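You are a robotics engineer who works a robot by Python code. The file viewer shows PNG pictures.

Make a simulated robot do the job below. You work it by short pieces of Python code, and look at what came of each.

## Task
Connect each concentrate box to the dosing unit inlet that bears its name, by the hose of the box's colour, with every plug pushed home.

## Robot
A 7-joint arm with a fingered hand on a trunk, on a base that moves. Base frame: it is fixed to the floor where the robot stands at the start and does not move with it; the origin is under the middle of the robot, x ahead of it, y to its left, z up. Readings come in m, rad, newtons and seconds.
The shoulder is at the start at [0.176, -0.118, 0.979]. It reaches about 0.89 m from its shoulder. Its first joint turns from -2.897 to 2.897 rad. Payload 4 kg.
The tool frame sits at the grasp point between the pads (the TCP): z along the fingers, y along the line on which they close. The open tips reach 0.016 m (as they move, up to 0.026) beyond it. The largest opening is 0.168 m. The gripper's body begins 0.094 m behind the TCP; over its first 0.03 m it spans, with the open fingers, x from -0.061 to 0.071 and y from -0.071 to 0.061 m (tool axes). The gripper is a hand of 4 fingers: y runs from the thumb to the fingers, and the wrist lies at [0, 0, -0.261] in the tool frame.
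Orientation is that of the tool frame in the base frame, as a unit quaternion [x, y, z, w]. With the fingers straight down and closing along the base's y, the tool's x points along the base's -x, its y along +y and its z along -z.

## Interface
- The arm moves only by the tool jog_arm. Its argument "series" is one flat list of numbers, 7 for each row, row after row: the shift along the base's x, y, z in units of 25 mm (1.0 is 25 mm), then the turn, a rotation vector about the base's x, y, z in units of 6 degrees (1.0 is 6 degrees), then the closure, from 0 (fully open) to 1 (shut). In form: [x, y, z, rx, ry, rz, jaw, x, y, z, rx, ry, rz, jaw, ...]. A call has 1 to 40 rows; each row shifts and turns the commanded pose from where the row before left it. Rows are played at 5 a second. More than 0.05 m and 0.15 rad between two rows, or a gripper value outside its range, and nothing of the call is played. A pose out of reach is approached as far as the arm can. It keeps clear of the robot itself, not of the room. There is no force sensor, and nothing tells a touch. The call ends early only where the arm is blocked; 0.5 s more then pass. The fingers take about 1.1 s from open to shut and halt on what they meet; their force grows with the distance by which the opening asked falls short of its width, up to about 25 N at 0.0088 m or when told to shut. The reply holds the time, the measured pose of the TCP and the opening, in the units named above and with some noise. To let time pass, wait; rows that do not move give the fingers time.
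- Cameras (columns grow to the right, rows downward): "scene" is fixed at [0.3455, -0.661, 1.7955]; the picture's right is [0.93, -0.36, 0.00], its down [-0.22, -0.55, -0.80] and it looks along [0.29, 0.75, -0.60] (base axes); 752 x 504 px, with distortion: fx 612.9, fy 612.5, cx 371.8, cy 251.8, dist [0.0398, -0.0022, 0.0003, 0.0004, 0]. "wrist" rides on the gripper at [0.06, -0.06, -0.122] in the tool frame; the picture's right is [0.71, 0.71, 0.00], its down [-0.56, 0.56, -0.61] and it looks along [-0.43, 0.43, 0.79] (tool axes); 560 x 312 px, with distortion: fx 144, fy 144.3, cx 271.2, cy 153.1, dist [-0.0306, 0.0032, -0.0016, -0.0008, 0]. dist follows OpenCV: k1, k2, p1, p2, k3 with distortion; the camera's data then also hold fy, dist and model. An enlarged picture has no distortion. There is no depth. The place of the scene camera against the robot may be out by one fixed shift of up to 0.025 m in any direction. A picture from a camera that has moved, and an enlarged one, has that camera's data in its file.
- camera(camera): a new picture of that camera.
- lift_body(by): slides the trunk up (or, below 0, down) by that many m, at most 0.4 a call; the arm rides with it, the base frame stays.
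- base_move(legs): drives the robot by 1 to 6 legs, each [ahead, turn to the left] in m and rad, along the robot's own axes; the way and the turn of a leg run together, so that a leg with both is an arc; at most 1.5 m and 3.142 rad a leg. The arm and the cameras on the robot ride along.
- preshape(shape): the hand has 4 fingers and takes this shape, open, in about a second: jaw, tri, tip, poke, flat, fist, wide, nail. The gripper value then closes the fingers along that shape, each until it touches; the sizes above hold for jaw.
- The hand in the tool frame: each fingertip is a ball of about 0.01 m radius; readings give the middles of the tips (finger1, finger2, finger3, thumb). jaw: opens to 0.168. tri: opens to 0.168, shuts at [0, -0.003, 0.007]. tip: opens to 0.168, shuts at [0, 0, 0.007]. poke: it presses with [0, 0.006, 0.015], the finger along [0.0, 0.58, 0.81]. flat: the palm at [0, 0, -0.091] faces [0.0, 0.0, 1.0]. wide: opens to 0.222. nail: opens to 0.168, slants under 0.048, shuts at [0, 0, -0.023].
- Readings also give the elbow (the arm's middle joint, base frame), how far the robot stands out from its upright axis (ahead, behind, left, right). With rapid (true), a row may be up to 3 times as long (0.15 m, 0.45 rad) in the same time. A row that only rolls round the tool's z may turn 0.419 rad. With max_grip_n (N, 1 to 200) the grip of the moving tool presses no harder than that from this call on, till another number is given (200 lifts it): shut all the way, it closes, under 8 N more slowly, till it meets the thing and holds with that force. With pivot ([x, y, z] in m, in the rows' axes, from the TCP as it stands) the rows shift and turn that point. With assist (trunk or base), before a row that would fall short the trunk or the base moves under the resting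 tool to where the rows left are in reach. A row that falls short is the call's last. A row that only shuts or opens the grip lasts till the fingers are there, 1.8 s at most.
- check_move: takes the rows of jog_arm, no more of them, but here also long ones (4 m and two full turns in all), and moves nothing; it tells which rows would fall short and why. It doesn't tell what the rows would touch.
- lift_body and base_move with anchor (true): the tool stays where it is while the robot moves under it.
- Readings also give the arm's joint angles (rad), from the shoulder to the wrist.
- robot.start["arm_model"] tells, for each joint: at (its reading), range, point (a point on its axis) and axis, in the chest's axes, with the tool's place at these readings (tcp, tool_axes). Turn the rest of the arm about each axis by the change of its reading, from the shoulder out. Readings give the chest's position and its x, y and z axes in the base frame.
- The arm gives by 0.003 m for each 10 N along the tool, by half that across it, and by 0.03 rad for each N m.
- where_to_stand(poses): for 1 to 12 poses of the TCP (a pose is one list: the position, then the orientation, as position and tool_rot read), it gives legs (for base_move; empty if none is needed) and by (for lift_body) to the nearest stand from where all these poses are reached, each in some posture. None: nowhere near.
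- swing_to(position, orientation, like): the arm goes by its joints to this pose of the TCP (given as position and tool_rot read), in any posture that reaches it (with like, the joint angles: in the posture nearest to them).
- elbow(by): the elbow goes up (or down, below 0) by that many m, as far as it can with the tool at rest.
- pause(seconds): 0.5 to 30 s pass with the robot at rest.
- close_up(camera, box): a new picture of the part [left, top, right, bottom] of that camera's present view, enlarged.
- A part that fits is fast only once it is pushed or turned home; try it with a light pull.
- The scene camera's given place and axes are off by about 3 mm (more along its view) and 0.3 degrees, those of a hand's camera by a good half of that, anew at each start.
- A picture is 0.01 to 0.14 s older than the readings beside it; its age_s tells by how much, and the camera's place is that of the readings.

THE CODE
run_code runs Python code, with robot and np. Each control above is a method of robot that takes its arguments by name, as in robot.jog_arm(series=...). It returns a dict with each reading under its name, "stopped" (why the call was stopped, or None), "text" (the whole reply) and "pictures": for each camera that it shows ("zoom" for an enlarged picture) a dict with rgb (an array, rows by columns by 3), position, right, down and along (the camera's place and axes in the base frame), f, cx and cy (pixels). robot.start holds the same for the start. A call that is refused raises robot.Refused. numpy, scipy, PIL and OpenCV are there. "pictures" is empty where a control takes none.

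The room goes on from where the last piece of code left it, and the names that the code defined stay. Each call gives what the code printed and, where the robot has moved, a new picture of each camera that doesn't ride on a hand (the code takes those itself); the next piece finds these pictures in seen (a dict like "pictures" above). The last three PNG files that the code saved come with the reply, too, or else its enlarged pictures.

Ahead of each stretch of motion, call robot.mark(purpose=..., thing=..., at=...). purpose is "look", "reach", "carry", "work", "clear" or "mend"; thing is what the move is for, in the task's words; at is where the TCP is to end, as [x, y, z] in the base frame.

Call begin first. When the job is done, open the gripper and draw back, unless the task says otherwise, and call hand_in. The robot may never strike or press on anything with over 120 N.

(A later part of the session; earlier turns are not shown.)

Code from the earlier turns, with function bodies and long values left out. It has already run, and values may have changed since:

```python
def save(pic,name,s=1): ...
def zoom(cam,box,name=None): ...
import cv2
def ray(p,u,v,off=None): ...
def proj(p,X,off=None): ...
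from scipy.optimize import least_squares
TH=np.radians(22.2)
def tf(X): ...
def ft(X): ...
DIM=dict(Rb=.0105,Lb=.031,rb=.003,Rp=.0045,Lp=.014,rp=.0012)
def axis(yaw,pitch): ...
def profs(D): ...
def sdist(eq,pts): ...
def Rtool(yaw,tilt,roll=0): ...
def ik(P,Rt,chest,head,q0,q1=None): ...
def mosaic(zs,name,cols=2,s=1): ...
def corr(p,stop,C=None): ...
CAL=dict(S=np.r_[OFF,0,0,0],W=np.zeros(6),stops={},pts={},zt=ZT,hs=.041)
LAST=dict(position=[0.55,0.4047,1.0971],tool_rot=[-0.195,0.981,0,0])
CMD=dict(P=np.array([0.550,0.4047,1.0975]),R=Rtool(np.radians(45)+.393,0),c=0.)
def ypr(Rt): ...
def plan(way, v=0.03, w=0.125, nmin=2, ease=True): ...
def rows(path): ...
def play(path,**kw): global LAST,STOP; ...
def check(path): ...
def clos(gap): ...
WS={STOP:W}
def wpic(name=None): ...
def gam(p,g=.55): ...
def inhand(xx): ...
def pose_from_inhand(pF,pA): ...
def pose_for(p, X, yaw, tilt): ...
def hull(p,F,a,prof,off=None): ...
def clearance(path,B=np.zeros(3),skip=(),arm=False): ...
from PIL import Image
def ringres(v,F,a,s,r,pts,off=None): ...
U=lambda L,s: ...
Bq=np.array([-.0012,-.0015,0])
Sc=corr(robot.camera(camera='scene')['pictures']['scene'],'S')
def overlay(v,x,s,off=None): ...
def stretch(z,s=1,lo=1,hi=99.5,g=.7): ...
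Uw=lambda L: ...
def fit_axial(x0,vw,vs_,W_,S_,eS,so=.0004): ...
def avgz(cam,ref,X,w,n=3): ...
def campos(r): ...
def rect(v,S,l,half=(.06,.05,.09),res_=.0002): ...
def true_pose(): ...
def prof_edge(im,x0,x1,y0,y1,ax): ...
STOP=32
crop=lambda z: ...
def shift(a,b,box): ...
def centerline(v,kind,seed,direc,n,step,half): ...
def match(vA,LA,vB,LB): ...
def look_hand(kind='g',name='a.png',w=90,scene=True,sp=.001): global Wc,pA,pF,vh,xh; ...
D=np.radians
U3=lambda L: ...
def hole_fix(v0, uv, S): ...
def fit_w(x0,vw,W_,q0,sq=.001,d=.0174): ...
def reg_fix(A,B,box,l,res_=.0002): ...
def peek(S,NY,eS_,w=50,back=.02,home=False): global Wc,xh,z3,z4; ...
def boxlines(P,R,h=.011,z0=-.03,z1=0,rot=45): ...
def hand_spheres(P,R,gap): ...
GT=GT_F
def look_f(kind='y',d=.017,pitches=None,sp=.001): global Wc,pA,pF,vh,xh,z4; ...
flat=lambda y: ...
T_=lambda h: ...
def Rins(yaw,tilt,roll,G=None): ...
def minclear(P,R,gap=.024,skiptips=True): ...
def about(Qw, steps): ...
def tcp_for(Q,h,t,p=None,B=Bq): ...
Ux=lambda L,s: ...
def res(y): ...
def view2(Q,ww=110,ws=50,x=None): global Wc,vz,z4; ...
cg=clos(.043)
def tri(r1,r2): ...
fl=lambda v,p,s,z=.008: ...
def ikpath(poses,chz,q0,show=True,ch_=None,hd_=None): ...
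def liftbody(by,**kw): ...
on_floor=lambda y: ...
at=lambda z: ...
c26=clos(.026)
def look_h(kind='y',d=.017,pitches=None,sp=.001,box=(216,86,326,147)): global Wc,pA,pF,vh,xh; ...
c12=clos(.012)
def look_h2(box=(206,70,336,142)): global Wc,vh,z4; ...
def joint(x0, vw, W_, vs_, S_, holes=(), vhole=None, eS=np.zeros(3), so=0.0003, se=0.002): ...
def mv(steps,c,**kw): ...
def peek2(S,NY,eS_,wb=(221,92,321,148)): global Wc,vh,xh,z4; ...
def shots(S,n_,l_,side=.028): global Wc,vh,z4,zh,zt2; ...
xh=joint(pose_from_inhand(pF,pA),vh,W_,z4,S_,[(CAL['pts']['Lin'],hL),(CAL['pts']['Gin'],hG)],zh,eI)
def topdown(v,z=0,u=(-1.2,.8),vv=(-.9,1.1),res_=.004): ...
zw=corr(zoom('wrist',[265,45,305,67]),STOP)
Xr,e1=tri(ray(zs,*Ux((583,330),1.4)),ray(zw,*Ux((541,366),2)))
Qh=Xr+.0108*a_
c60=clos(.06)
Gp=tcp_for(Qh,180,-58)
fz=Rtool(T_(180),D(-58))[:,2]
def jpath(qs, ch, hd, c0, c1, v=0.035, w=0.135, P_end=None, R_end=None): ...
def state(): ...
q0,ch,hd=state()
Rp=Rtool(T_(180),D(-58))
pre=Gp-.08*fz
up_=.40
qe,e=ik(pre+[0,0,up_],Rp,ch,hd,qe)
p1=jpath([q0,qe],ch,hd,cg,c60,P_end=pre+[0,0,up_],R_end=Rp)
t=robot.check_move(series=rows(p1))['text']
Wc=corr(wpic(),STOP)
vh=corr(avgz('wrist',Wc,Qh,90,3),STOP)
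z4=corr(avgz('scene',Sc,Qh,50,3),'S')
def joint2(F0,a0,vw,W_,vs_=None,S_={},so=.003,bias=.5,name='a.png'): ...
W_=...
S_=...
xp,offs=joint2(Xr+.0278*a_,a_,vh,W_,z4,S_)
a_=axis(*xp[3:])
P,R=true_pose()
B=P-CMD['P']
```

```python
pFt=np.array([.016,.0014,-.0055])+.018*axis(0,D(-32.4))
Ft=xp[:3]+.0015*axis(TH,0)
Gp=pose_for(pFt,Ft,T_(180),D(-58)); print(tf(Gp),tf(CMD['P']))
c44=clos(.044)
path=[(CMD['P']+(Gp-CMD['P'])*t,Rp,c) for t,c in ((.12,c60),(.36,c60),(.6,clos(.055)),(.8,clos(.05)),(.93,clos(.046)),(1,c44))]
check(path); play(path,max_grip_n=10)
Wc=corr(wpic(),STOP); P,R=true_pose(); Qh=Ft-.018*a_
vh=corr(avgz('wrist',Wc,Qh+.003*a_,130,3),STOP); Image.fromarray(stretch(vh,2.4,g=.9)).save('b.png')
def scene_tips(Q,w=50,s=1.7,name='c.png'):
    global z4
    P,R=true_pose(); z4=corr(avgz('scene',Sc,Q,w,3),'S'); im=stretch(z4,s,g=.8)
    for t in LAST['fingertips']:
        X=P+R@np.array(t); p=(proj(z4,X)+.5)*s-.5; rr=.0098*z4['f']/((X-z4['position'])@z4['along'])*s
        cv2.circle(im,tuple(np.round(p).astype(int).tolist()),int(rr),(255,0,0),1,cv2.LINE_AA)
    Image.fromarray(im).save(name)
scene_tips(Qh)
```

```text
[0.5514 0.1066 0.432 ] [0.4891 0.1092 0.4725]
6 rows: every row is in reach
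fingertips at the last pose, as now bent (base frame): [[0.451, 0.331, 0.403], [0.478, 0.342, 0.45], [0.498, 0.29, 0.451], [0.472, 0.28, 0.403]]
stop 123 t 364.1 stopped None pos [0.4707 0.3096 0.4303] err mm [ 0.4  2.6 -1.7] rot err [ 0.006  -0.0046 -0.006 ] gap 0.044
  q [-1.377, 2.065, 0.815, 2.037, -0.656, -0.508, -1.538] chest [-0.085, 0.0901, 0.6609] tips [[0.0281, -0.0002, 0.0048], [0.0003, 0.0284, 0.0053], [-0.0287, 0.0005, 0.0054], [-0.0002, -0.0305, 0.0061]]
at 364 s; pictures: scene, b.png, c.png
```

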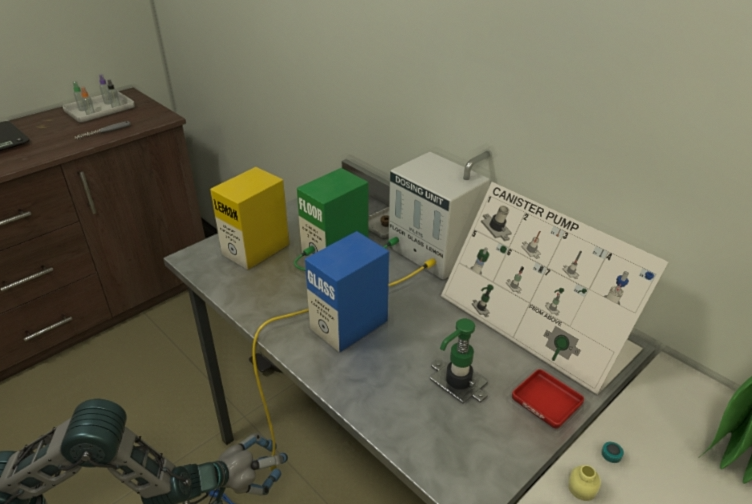

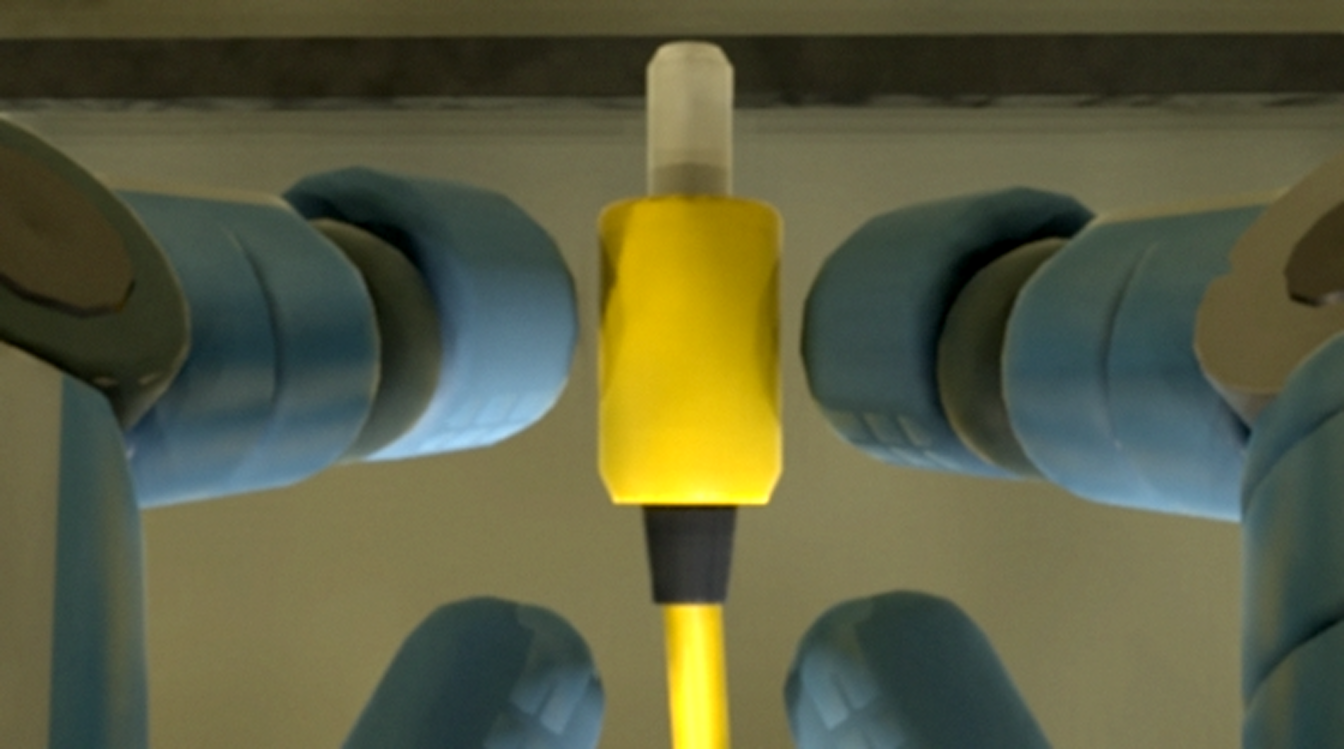

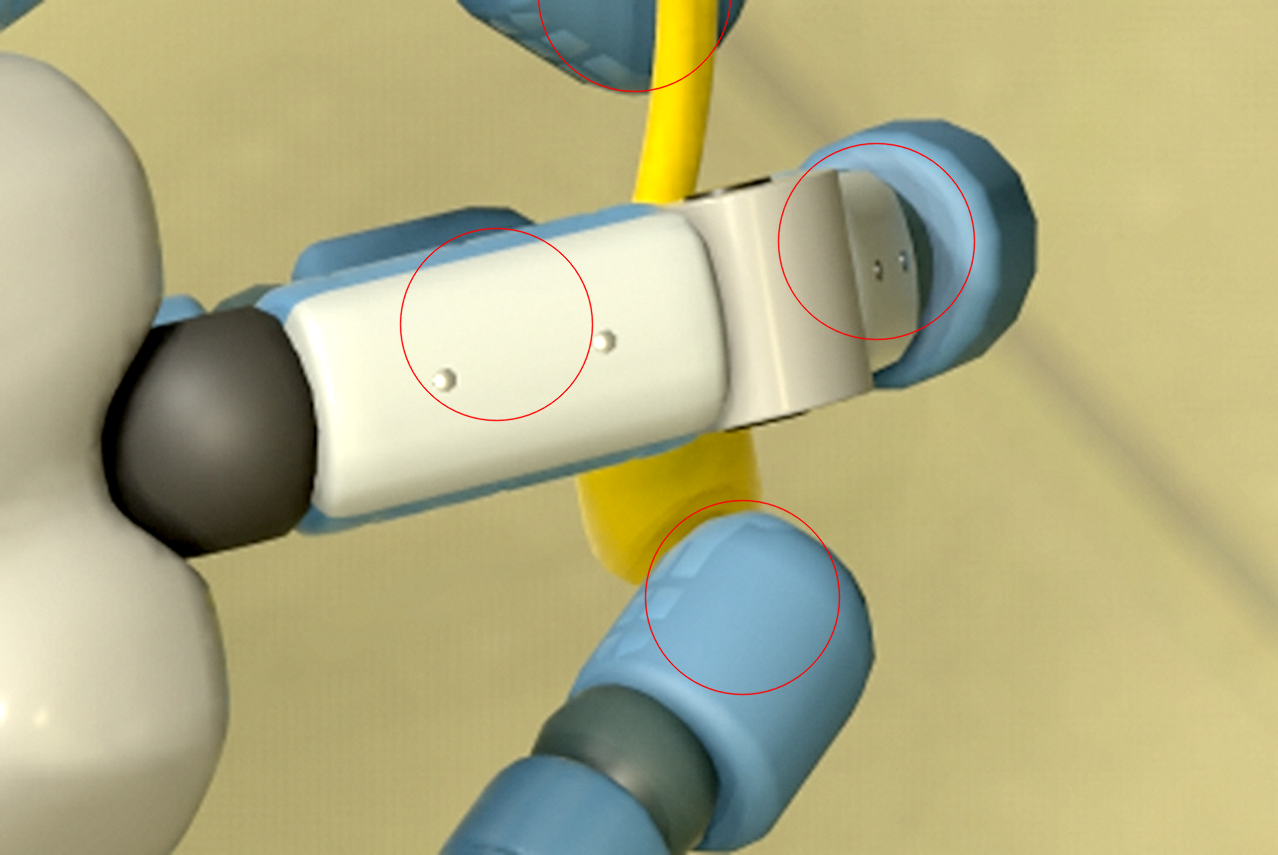

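```python
W_={'pin':Ux([(647,80),(648,140),(649,190),(733,80),(733,140),(732,190),(690,41),(665,45),(716,45)],2.4),
    'sil':Ux([(598,225),(598,340),(598,460),(782,228),(782,340),(783,460),(610,205),(645,197),(690,195),(735,197),(772,206),(625,505),(755,504)],2.4),'base':Ux([(643,507),(690,505),(737,507)],2.4),'rel':Ux([(653,603),(727,602)],2.4)}
xp,_=joint2(Ft,a_,vh,W_); pF,pA=inhand(xp); print('pinch point',pF-.018*pA)
P,R=true_pose(); print([ (GT.T@np.array(t)).round(4) for t in LAST['fingertips']])
```

```text
rms 0.27 scene off [0. 0.] bias [0.4 0. ] sd mm [0.72 0.29 0.13]
in hand: F [ 0.0321  0.0019 -0.0134] yaw 0.1 pitch -29.3
pinch point [ 0.0164  0.0019 -0.0046]
[array([ 0.02  , -0.0197, -0.0048]), array([-0.0199, -0.0203, -0.0053]), array([-0.0206,  0.0199, -0.0054]), array([ 0.0214,  0.0217, -0.0061])]
at 364 s; pictures: a.png
```

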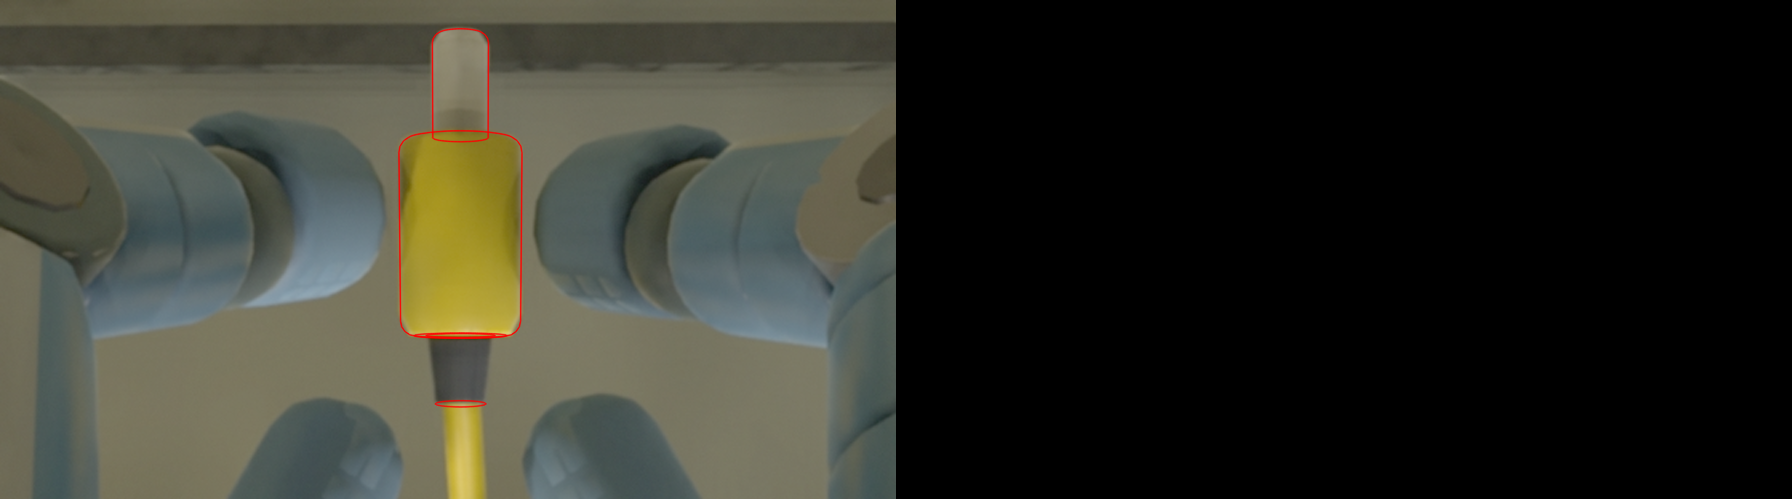

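```python
P_=CMD['P'].copy(); R_=CMD['R'].copy()
play([(P_,R_,clos(.036)),(P_,R_,c26)],max_grip_n=4)
play([(P_,R_,c12),(P_,R_,c12)],max_grip_n=10)
pA=axis(0,D(-33)); pF=np.array([.015,.0014,-.005])+.019*pA
look_h(d=.019,pitches=(-28,-34,-40),box=(206,92,336,164))
```

```text
stop 124 t 365.4 stopped None pos [0.4705 0.3096 0.4303] err mm [ 0.2  2.6 -1.7] rot err [ 0.0039 -0.006  -0.0073] gap 0.0306
  q [-1.377, 2.065, 0.813, 2.039, -0.656, -0.508, -1.538] chest [-0.085, 0.0901, 0.6609] tips [[0.0217, 0.0005, 0.0063], [0.0007, 0.0186, 0.0043], [-0.018, -0.0004, 0.0041], [0.0005, -0.0232, 0.0058]]
stop 125 t 366.2 stopped None pos [0.4705 0.3096 0.4302] err mm [ 0.2  2.6 -1.8] rot err [ 0.0039 -0.006  -0.0073] gap 0.0279
  q [-1.377, 2.065, 0.813, 2.039, -0.656, -0.508, -1.538] chest [-0.085, 0.0901, 0.6609] tips [[0.0211, 0.0007, 0.0057], [0.0001, 0.0139, 0.002], [-0.0144, -0.0003, 0.0018], [-0.0002, -0.0224, 0.0065]]
fit [0.4664 0.3082 0.3965] [ 23.9 -90.3] [89, 72]
in hand: F [ 0.0294  0.0013 -0.0138] yaw 0.2 pitch -31.3
  tip along -0.0170 lat 0.0166 up 0.0015
  tip along -0.0396 lat 0.0106 up 0.0107
  tip along -0.0398 lat -0.0097 up 0.0098
  tip along -0.0154 lat -0.0148 up 0.0003
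at 366 s; pictures: scene, a.png, fit2.png, b.png
```

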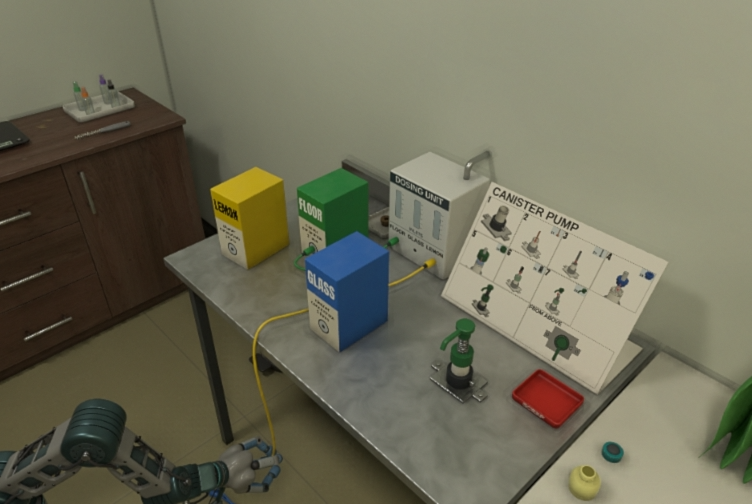

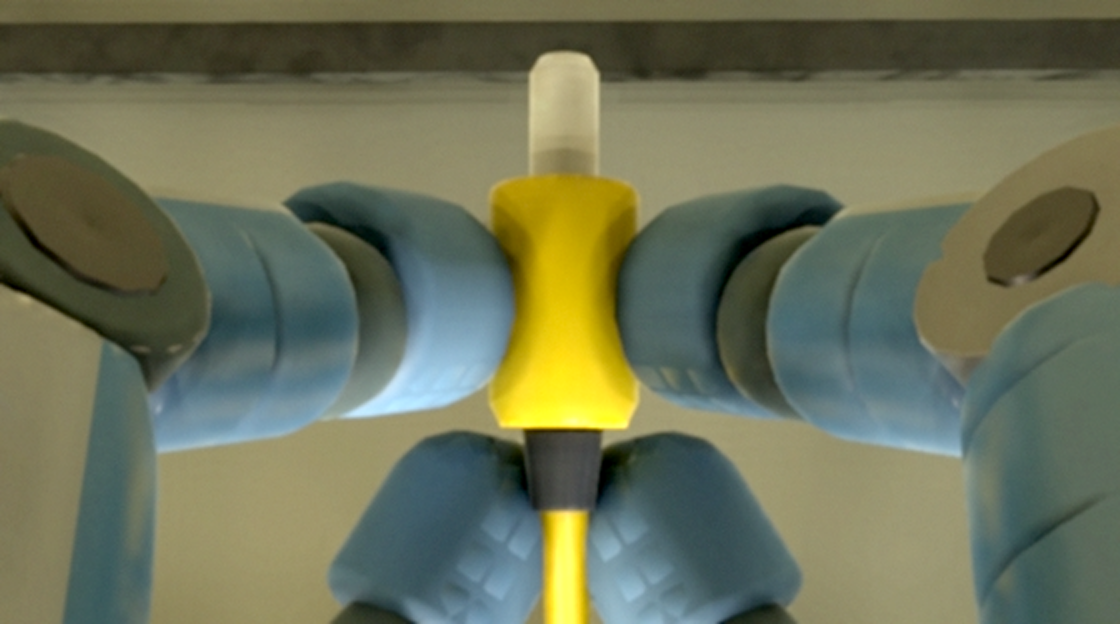

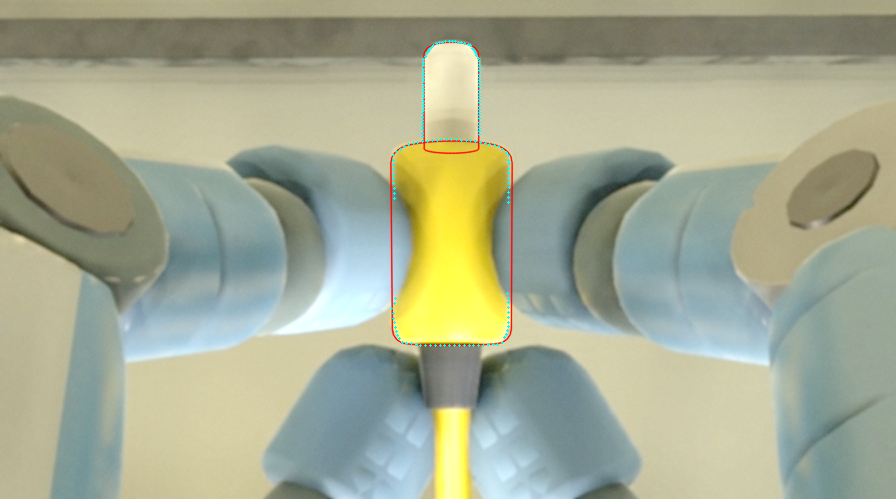

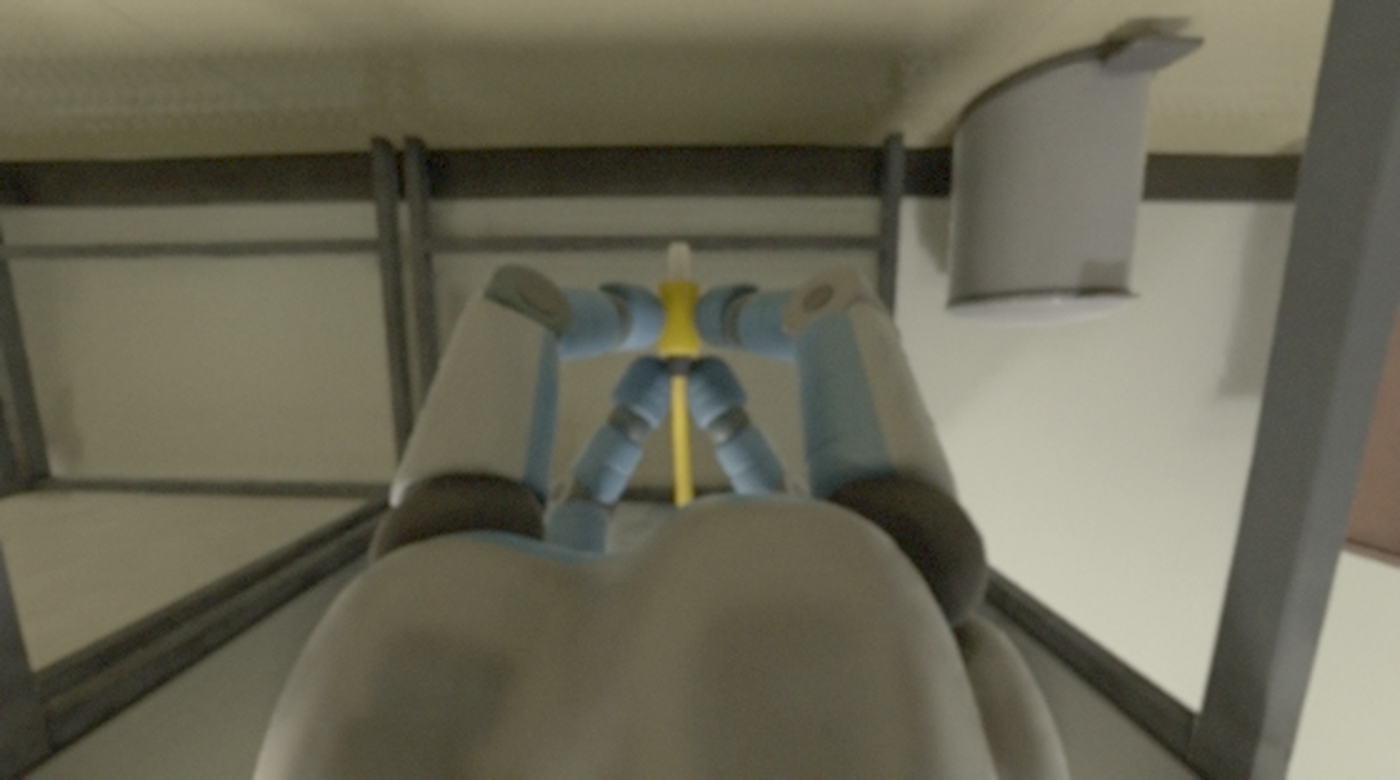

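```python
ref125=vh
q0,ch,hd=state(); E0=ft([.56,.135,.79]); print('hose now',np.linalg.norm(xh[:3]-.038*axis(*xh[3:])-E0))
Pe=ft([.48,.39,.61]); Re=Rtool(T_(100),D(-3))
qe,e=ik(Pe,Re,ch,hd,np.array([-1.3,1.2,.3,1.6,-.3,1.2,.7])); print(qe.round(2),e)
p1=jpath([q0,qe],ch,hd,c12,c12,v=.025,w=.11,P_end=Pe,R_end=Re)
for P_,R_,_ in p1[::2]:
    a=R_@GT@pA; X=P_+R_@GT@pF-.038*a; d=E0-X; print(tf(P_).round(3),'dist %.3f'%np.linalg.norm(d),'hose dir in hand',(GT.T@R_.T@d/np.linalg.norm(d)).round(2))
check(p1); clearance(p1,Bq,arm=True)
SL=CAL['pts']['Lbox']; NL=D(28.6); nL=axis(NL,0); lL=axis(NL+np.pi/2,0)
ikpath([((.48,.39,.81),100,-3),((.52,.41,.88),60,15),((.60,.415,.86),15,30),((.645,.422,.845),6.4,33),((.68,.426,.842),6.4,36)],ch[2]+.2,qe)
```

```text
hose now 0.35666578421988193
[-1.19  0.82  0.41  1.35  0.29  1.39  0.7 ] 2.3939700660813517e-05
[0.556 0.117 0.43 ] dist 0.355 hose dir in hand [-0.84 -0.08  0.54]
[0.572 0.162 0.424] dist 0.361 hose dir in hand [-0.72 -0.09  0.69]
[0.58  0.201 0.426] dist 0.364 hose dir in hand [-0.56 -0.07  0.83]
[0.581 0.231 0.438] dist 0.359 hose dir in hand [-0.44 -0.    0.9 ]
[0.577 0.257 0.46 ] dist 0.346 hose dir in hand [-0.39  0.09  0.92]
[0.568 0.282 0.487] dist 0.330 hose dir in hand [-0.43  0.18  0.89]
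[0.553 0.308 0.518] dist 0.316 hose dir in hand [-0.53  0.22  0.82]
[0.533 0.336 0.55 ] dist 0.308 hose dir in hand [-0.67  0.18  0.72]
[0.508 0.364 0.581] dist 0.308 hose dir in hand [-0.79  0.06  0.61]
[0.484 0.386 0.606] dist 0.315 hose dir in hand [-0.85 -0.08  0.52]
20 rows: every row is in reach
fingertips at the last pose, as now bent (base frame): [[0.301, 0.564, 0.602], [0.31, 0.541, 0.607], [0.293, 0.53, 0.607], [0.275, 0.549, 0.602]]
clear mm: {'table': (30, 'wrist', 12)} [-1.28  0.93  0.46  1.28  0.33  1.41  0.64]
(0.48, 0.39, 0.81) 100 -3 err 0.00 [-1.19  0.82  0.41  1.35  0.29  1.39  0.7 ] sh [0.08 0.27 0.86] el [0.2  0.32 1.09] j5 [0.4  0.4  1.08]
(0.52, 0.41, 0.88) 60 15 err 0.00 [-1.33  1.02  0.76  0.51  1.06  1.77  0.59] sh [0.05 0.28 0.86] el [0.25 0.34 1.03] j5 [0.43 0.4  1.12]
(0.6, 0.415, 0.86) 15 30 err 0.62 [-1.27  0.84  1.06  0.03  1.47  1.48  1.04] sh [0.06 0.27 0.86] el [0.29 0.38 0.96] j5 [0.44 0.45 1.09]
(0.645, 0.422, 0.845) 6.4 33 err 0.00 [-1.54  1.23  1.17  0.03  0.54  1.34  2.01] sh [0.02 0.28 0.86] el [0.26 0.36 0.93] j5 [0.43 0.42 1.04]
(0.68, 0.426, 0.842) 6.4 36 err 0.00 [-1.45  1.14  1.19  0.03  0.41  1.27  2.12] sh [0.03 0.28 0.86] el [0.28 0.36 0.92] j5 [0.46 0.42 1.03]
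at 366 s; pictures: scene
```

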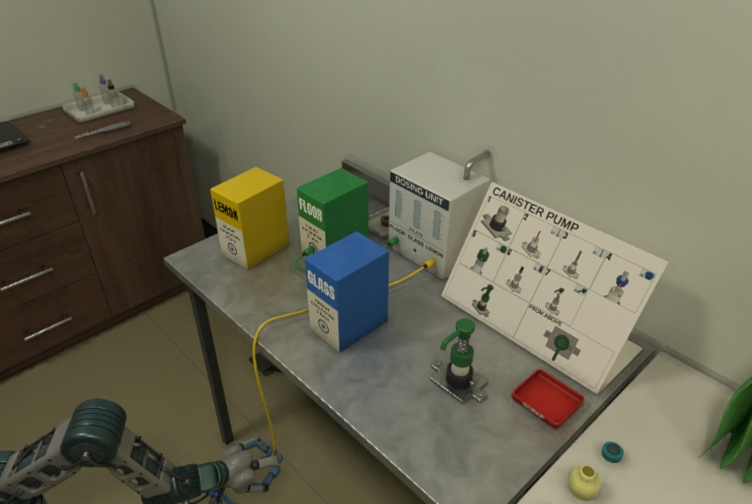

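```python
Pe=ft([.48,.36,.575]); Re=Rtool(T_(105),D(-8))
qe,e=ik(Pe,Re,ch,hd,qe); print(qe.round(2),e)
p1=jpath([q0,qe],ch,hd,c12,c12,v=.025,w=.11,P_end=Pe,R_end=Re); n=len(p1)
p1=[(P_+np.sin(np.pi*((i+1)/n)**.8)*ft([-.035,-.01,.04]),R_,c) for i,(P_,R_,c) in enumerate(p1)]
for P_,R_,_ in p1[::2]:
    a=R_@GT@pA; X=P_+R_@GT@pF-.038*a; d=E0-X; print(tf(P_).round(3),'dist %.3f'%np.linalg.norm(d),'hose dir in hand',(GT.T@R_.T@d/np.linalg.norm(d)).round(2))
check(p1); clearance(p1,Bq,arm=True)
ikpath([((.48,.36,.875),105,-8),((.52,.40,.88),60,15),((.60,.415,.86),15,30),((.645,.422,.845),6.4,33),((.68,.426,.842),6.4,36)],ch[2]+.3,qe)
```

```text
[-1.19  0.82  0.4   1.49  0.43  1.24  0.49] 4.094194294132021e-06
[0.545 0.114 0.441] dist 0.345 hose dir in hand [-0.86 -0.09  0.51]
[0.544 0.155 0.444] dist 0.341 hose dir in hand [-0.76 -0.07  0.65]
[0.54  0.187 0.451] dist 0.337 hose dir in hand [-0.63 -0.04  0.77]
[0.535 0.212 0.466] dist 0.327 hose dir in hand [-0.54  0.02  0.84]
[0.529 0.234 0.487] dist 0.313 hose dir in hand [-0.51  0.09  0.85]
[0.522 0.257 0.51 ] dist 0.301 hose dir in hand [-0.55  0.15  0.82]
[0.513 0.283 0.532] dist 0.295 hose dir in hand [-0.64  0.16  0.75]
[0.501 0.312 0.553] dist 0.296 hose dir in hand [-0.74  0.11  0.67]
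[0.484 0.343 0.572] dist 0.305 hose dir in hand [-0.82 -0.01  0.58]
[0.48  0.36  0.575] dist 0.316 hose dir in hand [-0.83 -0.06  0.55]
19 rows: every row is in reach
fingertips at the last pose, as now bent (base frame): [[0.311, 0.536, 0.565], [0.322, 0.514, 0.573], [0.306, 0.502, 0.573], [0.287, 0.518, 0.565]]
clear mm: {} [-1.34  1.    0.49  1.36  0.49  1.27  0.41]
(0.48, 0.36, 0.875) 105 -8 err 0.00 [-1.19  0.82  0.4   1.49  0.43  1.24  0.49] sh [0.08 0.27 0.96] el [0.2  0.32 1.19] j5 [0.4  0.4  1.15]
(0.52, 0.4, 0.88) 60 15 err 0.00 [-1.04  0.92  0.34  1.59 -0.4   1.01  1.8 ] sh [0.1  0.26 0.96] el [0.22 0.28 1.2 ] j5 [0.43 0.3  1.16]
(0.6, 0.415, 0.86) 15 30 err 0.00 [-1.21  0.95  0.44  1.6   0.    0.58  2.36] sh [0.07 0.27 0.96] el [0.21 0.31 1.18] j5 [0.41 0.36 1.12]
(0.645, 0.422, 0.845) 6.4 33 err 0.00 [-1.18  0.86  0.59  1.44  0.14  0.54  2.47] sh [0.08 0.27 0.96] el [0.24 0.33 1.16] j5 [0.44 0.39 1.1 ]
(0.68, 0.426, 0.842) 6.4 36 err 0.00 [-1.13  0.81  0.67  1.34  0.15  0.5   2.46] sh [0.08 0.27 0.96] el [0.27 0.33 1.14] j5 [0.46 0.4  1.08]
at 366 s; pictures: scene
```

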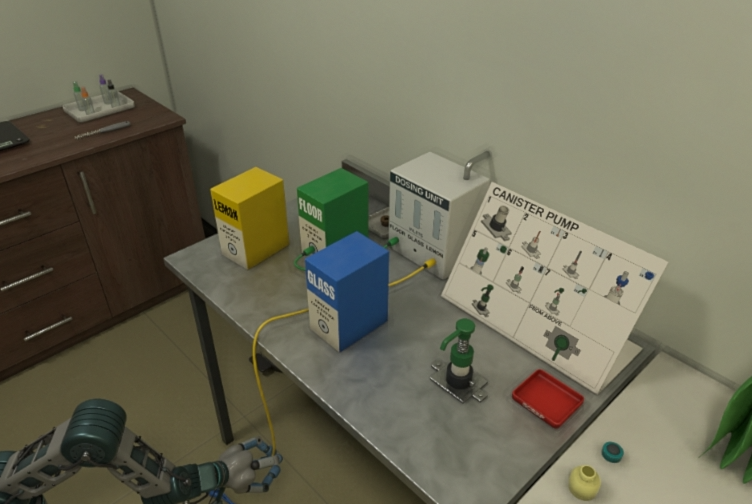

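```python
robot.mark(purpose='carry',thing='second yellow plug to the LEMON box',at=ft([.675,.426,.842]).tolist())
play(p1,max_grip_n=10)
look_h(d=.0162,box=(206,92,336,164)); print(LAST['stands out'])
```

```text
stop 126 t 370.4 stopped None pos [0.308  0.5169 0.5728] err mm [-0.4  2.2 -2.2] rot err [-0.0081 -0.0041 -0.0045] gap 0.0278
  q [-1.279, 0.913, 0.466, 1.412, 0.483, 1.25, 0.44] chest [-0.085, 0.0902, 0.6609] tips [[0.0211, 0.0007, 0.0057], [-0.0004, 0.0134, 0.0021], [-0.0144, -0.0003, 0.0018], [-0.0002, -0.0224, 0.0065]]
fit [0.2925 0.5369 0.5504] [128.5 -44.6] [85, 47]
in hand: F [ 0.0275  0.0015 -0.0176] yaw 1.2 pitch -36.0
  tip along -0.0179 lat -0.0167 up 0.0016
  tip along -0.0394 lat -0.0099 up -0.0095
  tip along -0.0395 lat 0.0097 up -0.0090
  tip along -0.0158 lat 0.0147 up 0.0024
[0.59, 0.255, 0.372, 0.267]
at 370 s; pictures: scene, a.png, fit2.png, b.png
```

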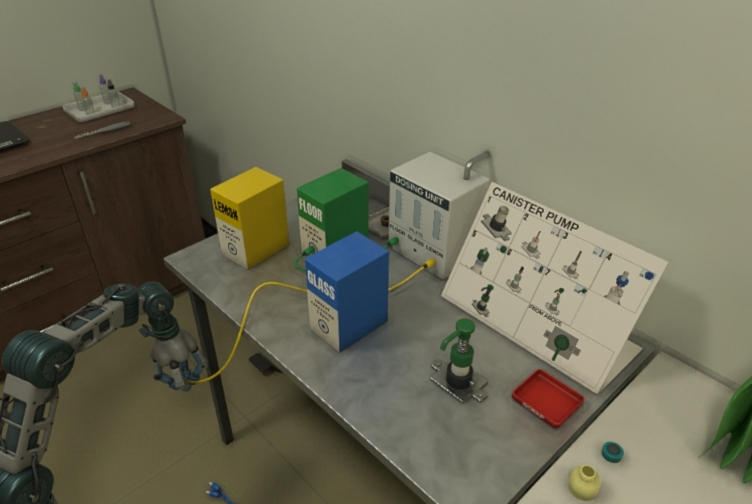

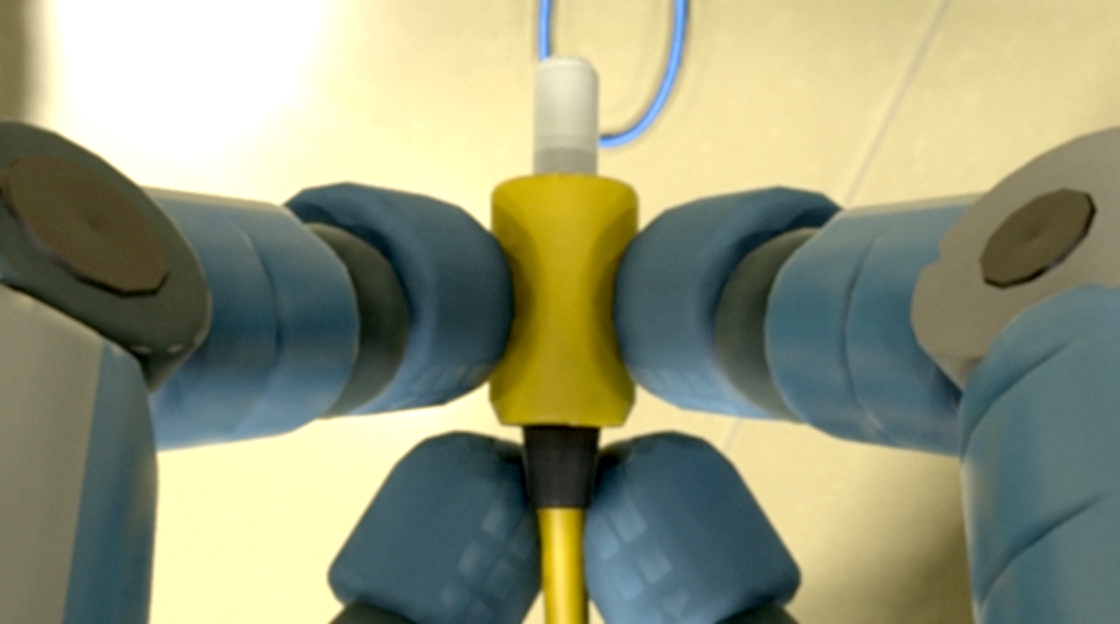

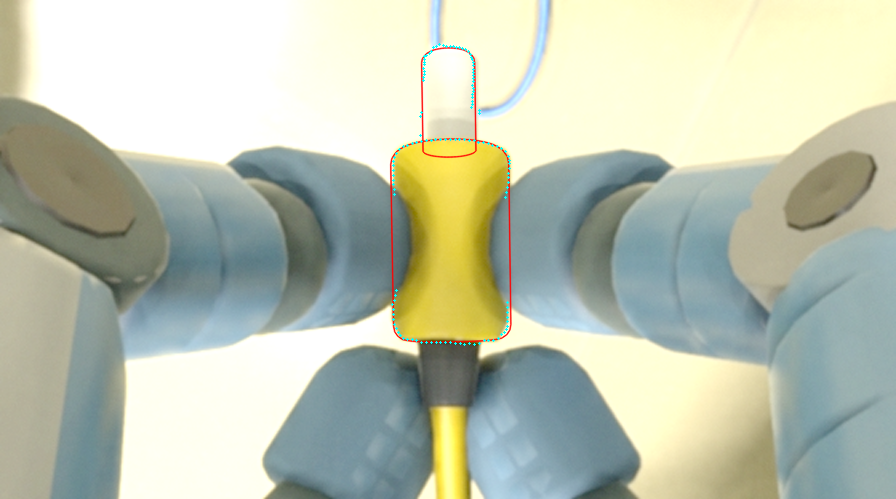

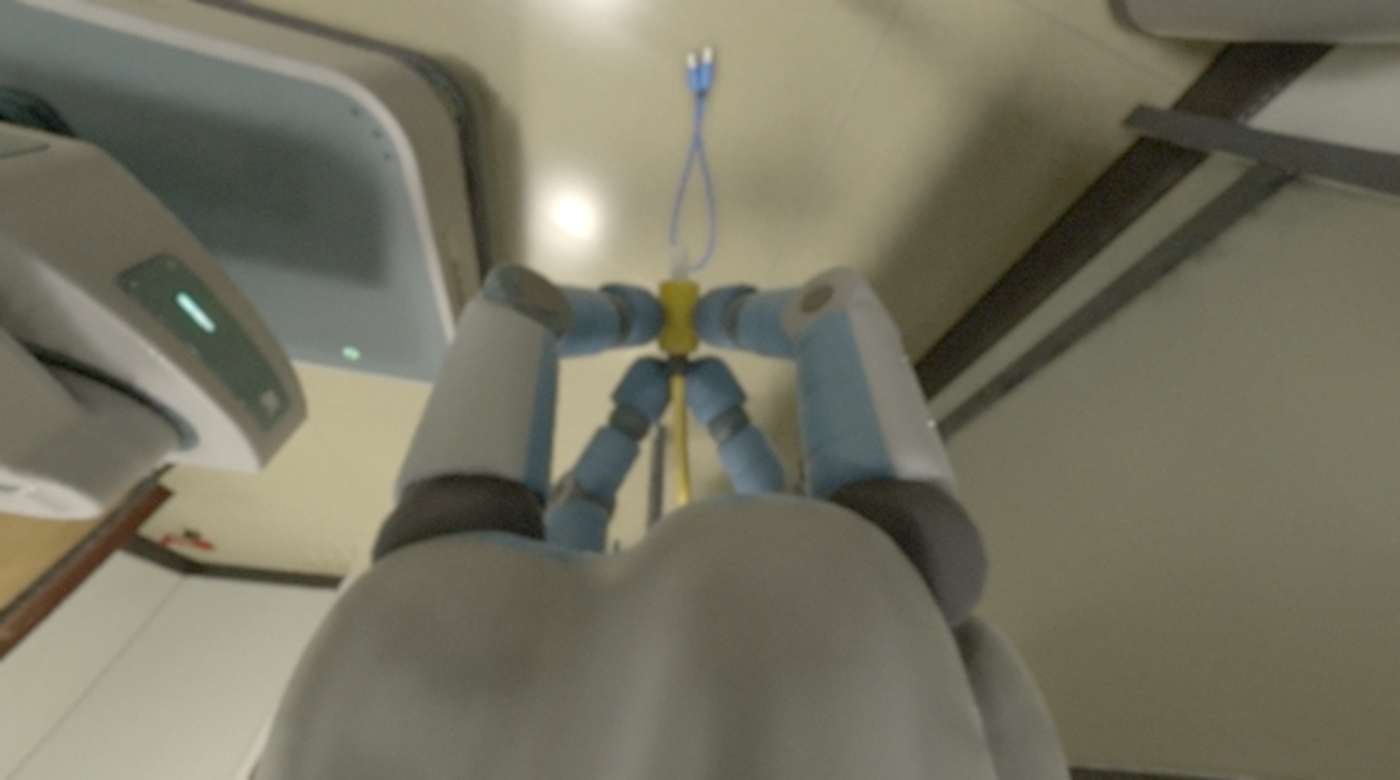

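```python
import inspect
SL=CAL['pts']['Lbox']; NL=D(28.6); nL=axis(NL,0); lL=axis(NL+np.pi/2,0); nn_,ll_=nL,lL
robot.mark(purpose='carry',thing='second yellow plug to the LEMON box',at=[float(v) for v in ft([0.645,0.422,0.845])])
liftbody(0.3)
W=wpic(); save(gam(W),'b.png',2)
print(tf(CMD['P']))
```

```text
stop 127 None [0.3089 0.5177 0.8725] err [ 0.5  3.  -2.5] [-0.0082 -0.004  -0.0017] q [-1.299, 0.935, 0.478, 1.388, 0.496, 1.258, 0.419] elbow [0.2003 0.3345 1.177 ] [-0.0848, 0.0917, 0.96]
[0.48  0.36  0.875]
at 375 s; pictures: scene, b.png
```

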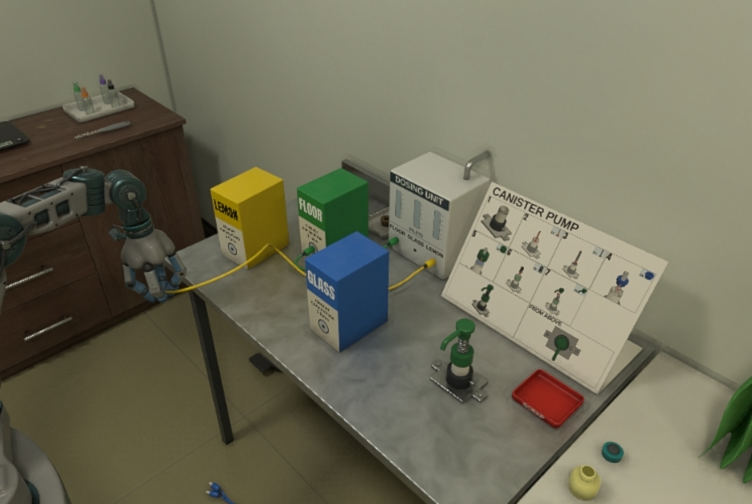

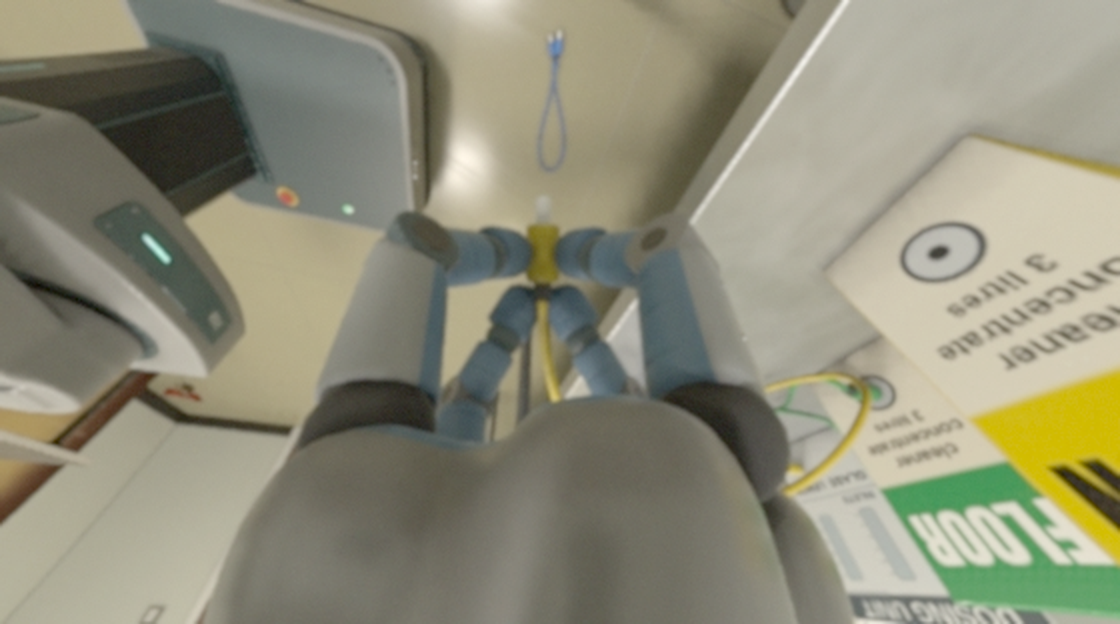

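```python
z=zoom('scene',[110,160,450,390]); save(gam(z,.7),'a.png',1.6)
ims=[zoom('wrist',(206,92,336,164)) for i in range(3)]; z=dict(ims[-1]); z['rgb']=np.mean([np.asarray(i['rgb'],float) for i in ims],0)
vh=corr(z,STOP); Image.fromarray(stretch(vh,2,g=.75)).save('b.png')
xh=pose_from_inhand(pF,pA); Image.fromarray(overlay(vh,xh,2.)).save('c.png')
```

```text
at 375 s; pictures: a.png, b.png, c.png
```

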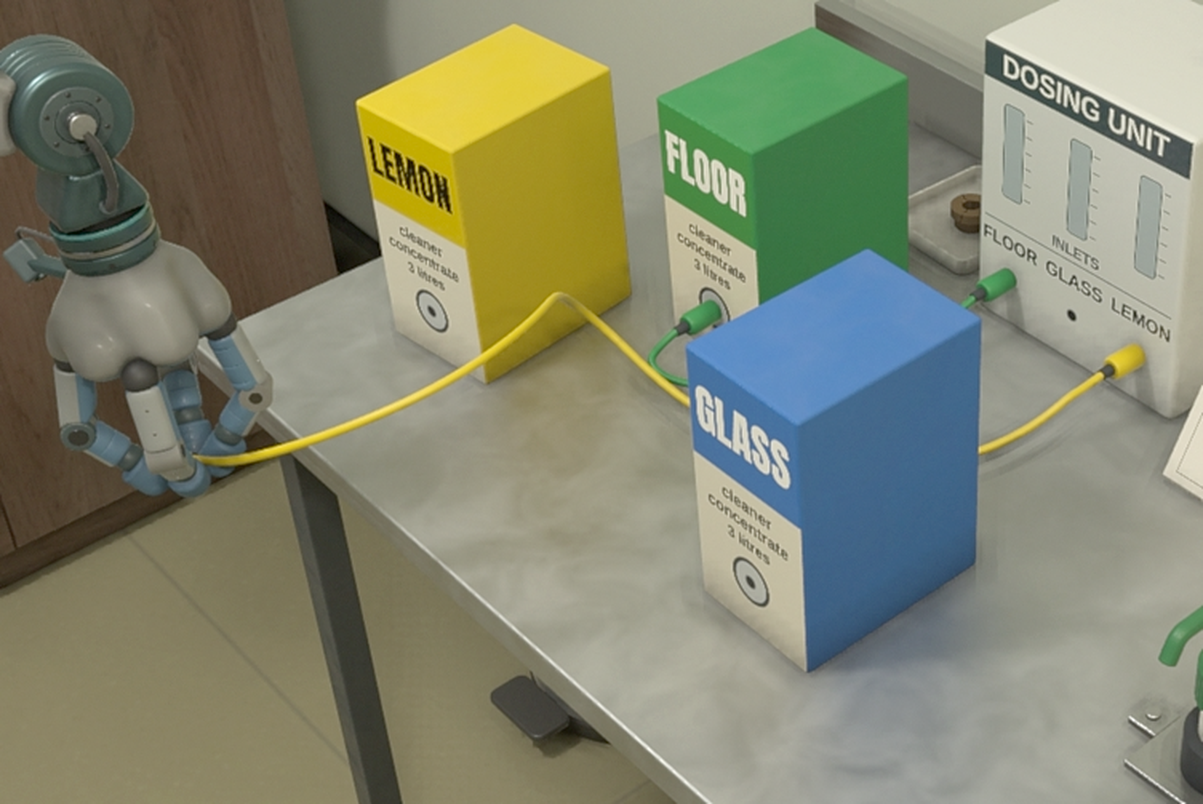

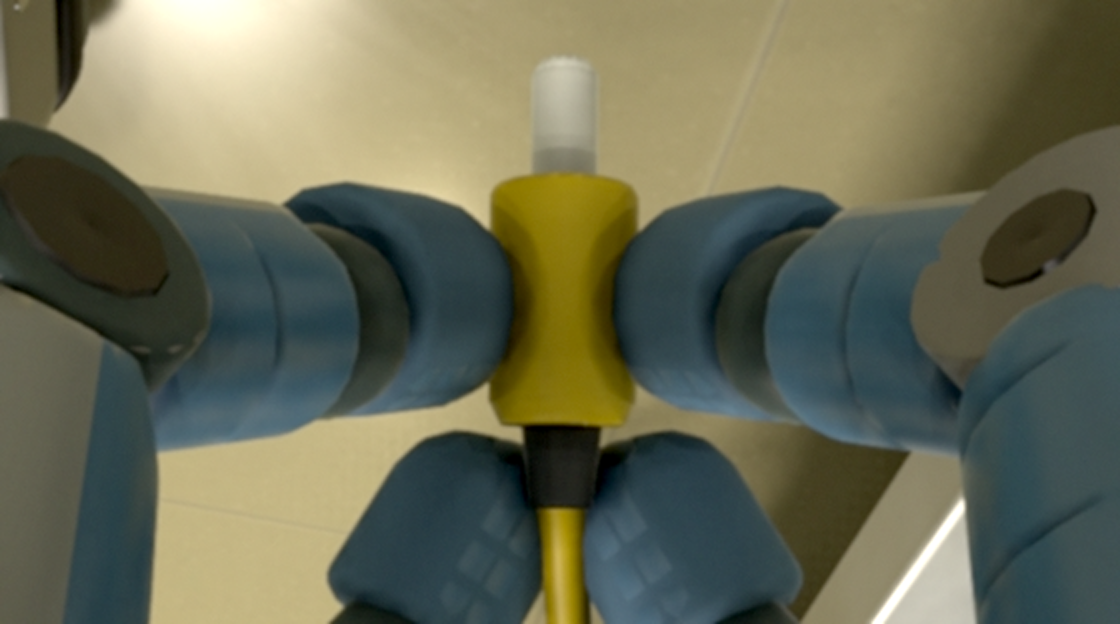

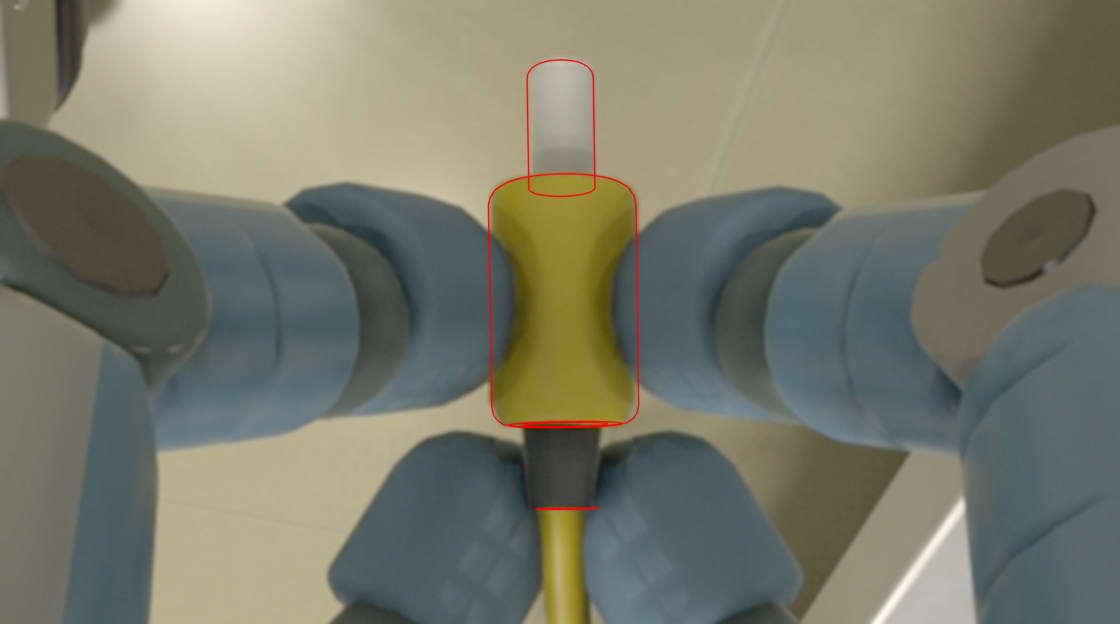

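```python
pT=pF+DIM['Lp']*pA
yawL=NL-D(0.5); tl=D(35)
Pp=pose_for(pT,SL-.028*nL+[0,0,.002],yawL,tl); print(tf(Pp))
way=[(ft([0.515,0.385,0.88]),T_(65),D(12),c12),(ft([0.585,0.41,0.862]),T_(18),D(30),c12),(Pp,yawL,tl,c12)]
path=plan(way,v=.022,w=.11); check(path); clearance(path,arm=True)
q=ikpath([(tf(p),np.degrees(ypr(R)[0]-TH),np.degrees(ypr(R)[1])) for p,R,c in path[::3]+path[-1:]],0.96,np.array(LAST['joint angles']))
```

```text
[0.6293 0.4163 0.8492]
19 rows: every row is in reach
fingertips at the last pose, as now bent (base frame): [[0.446, 0.62, 0.851], [0.424, 0.614, 0.84], [0.414, 0.631, 0.84], [0.432, 0.647, 0.851]]
clear mm: {'yellow': (49, 'mid', 18), 'table': (25, 'tip', 18)} [-1.4   1.11  0.61  1.41  0.12  0.52  2.45]
[0.4816 0.3618 0.876 ] 102.27287605381531 -6.486293189757199 err 0.00 [-1.31  0.99  0.48  1.37  0.41  1.29  0.51] sh [0.06 0.28 0.96] el [0.2  0.33 1.18] j5 [0.4  0.4  1.15]
[0.4943 0.3723 0.8793] 85.72412642861462 2.2501363459343056 err 0.00 [-1.22  1.05  0.45  1.39 -0.14  1.29  1.17] sh [0.07 0.27 0.96] el [0.22 0.3  1.18] j5 [0.43 0.34 1.16]
[0.5109 0.3827 0.88  ] 68.83284383869926 10.30336682421984 err 0.00 [-1.16  1.07  0.42  1.46 -0.41  1.16  1.63] sh [0.08 0.27 0.96] el [0.22 0.28 1.19] j5 [0.43 0.3  1.16]
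[0.53   0.3925 0.8781] 51.544657234832115 17.461399792241217 err 0.00 [-1.2   1.13  0.39  1.53 -0.4   0.97  1.89] sh [0.08 0.27 0.96] el [0.21 0.28 1.19] j5 [0.42 0.3  1.15]
[0.5542 0.4013 0.8711] 33.98866636416448 23.94268748942681 err 0.00 [-1.28  1.17  0.39  1.59 -0.26  0.77  2.1 ] sh [0.06 0.28 0.96] el [0.2  0.29 1.19] j5 [0.4  0.32 1.14]
[0.5888 0.4109 0.8609] 16.501014440537222 30.603877361324272 err 0.00 [-1.36  1.15  0.46  1.57 -0.04  0.58  2.32] sh [0.05 0.28 0.96] el [0.2  0.31 1.18] j5 [0.4  0.36 1.12]
[0.6293 0.4163 0.8492] 5.900000000000002 35.0 err 0.00 [-1.35  1.06  0.58  1.45  0.13  0.5   2.45] sh [0.05 0.28 0.96] el [0.22 0.33 1.16] j5 [0.41 0.39 1.1 ]
[0.6293 0.4163 0.8492] 5.900000000000002 35.0 err 0.00 [-1.35  1.06  0.58  1.45  0.13  0.5   2.45] sh [0.05 0.28 0.96] el [0.22 0.33 1.16] j5 [0.41 0.39 1.1 ]
at 375 s; pictures: scene
```

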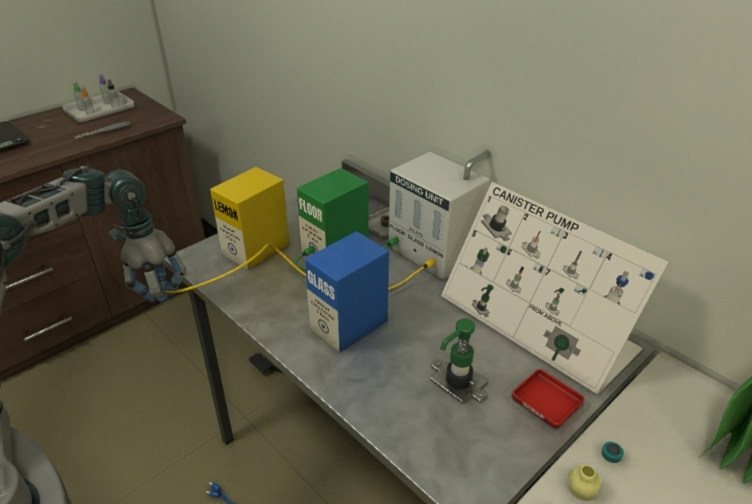

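```python
play(path)
shots(SL,nL,lL)
save(gam(WS[STOP]),'c.png',2)
```

```text
stop 128 t 379.2 stopped None pos [0.4239 0.6253 0.8479] err mm [-1.4  2.1 -1.3] rot err [0.0019 0.003  0.0015] gap 0.0275
  q [-1.443, 1.169, 0.649, 1.358, 0.113, 0.532, 2.445] chest [-0.0857, 0.0913, 0.9629] tips [[0.0211, 0.0007, 0.0057], [-0.0004, 0.0134, 0.0021], [-0.0145, 0.0, 0.0029], [0.0008, -0.0227, 0.0042]]
at 380 s; pictures: scene, a.png, b.png, c.png
```

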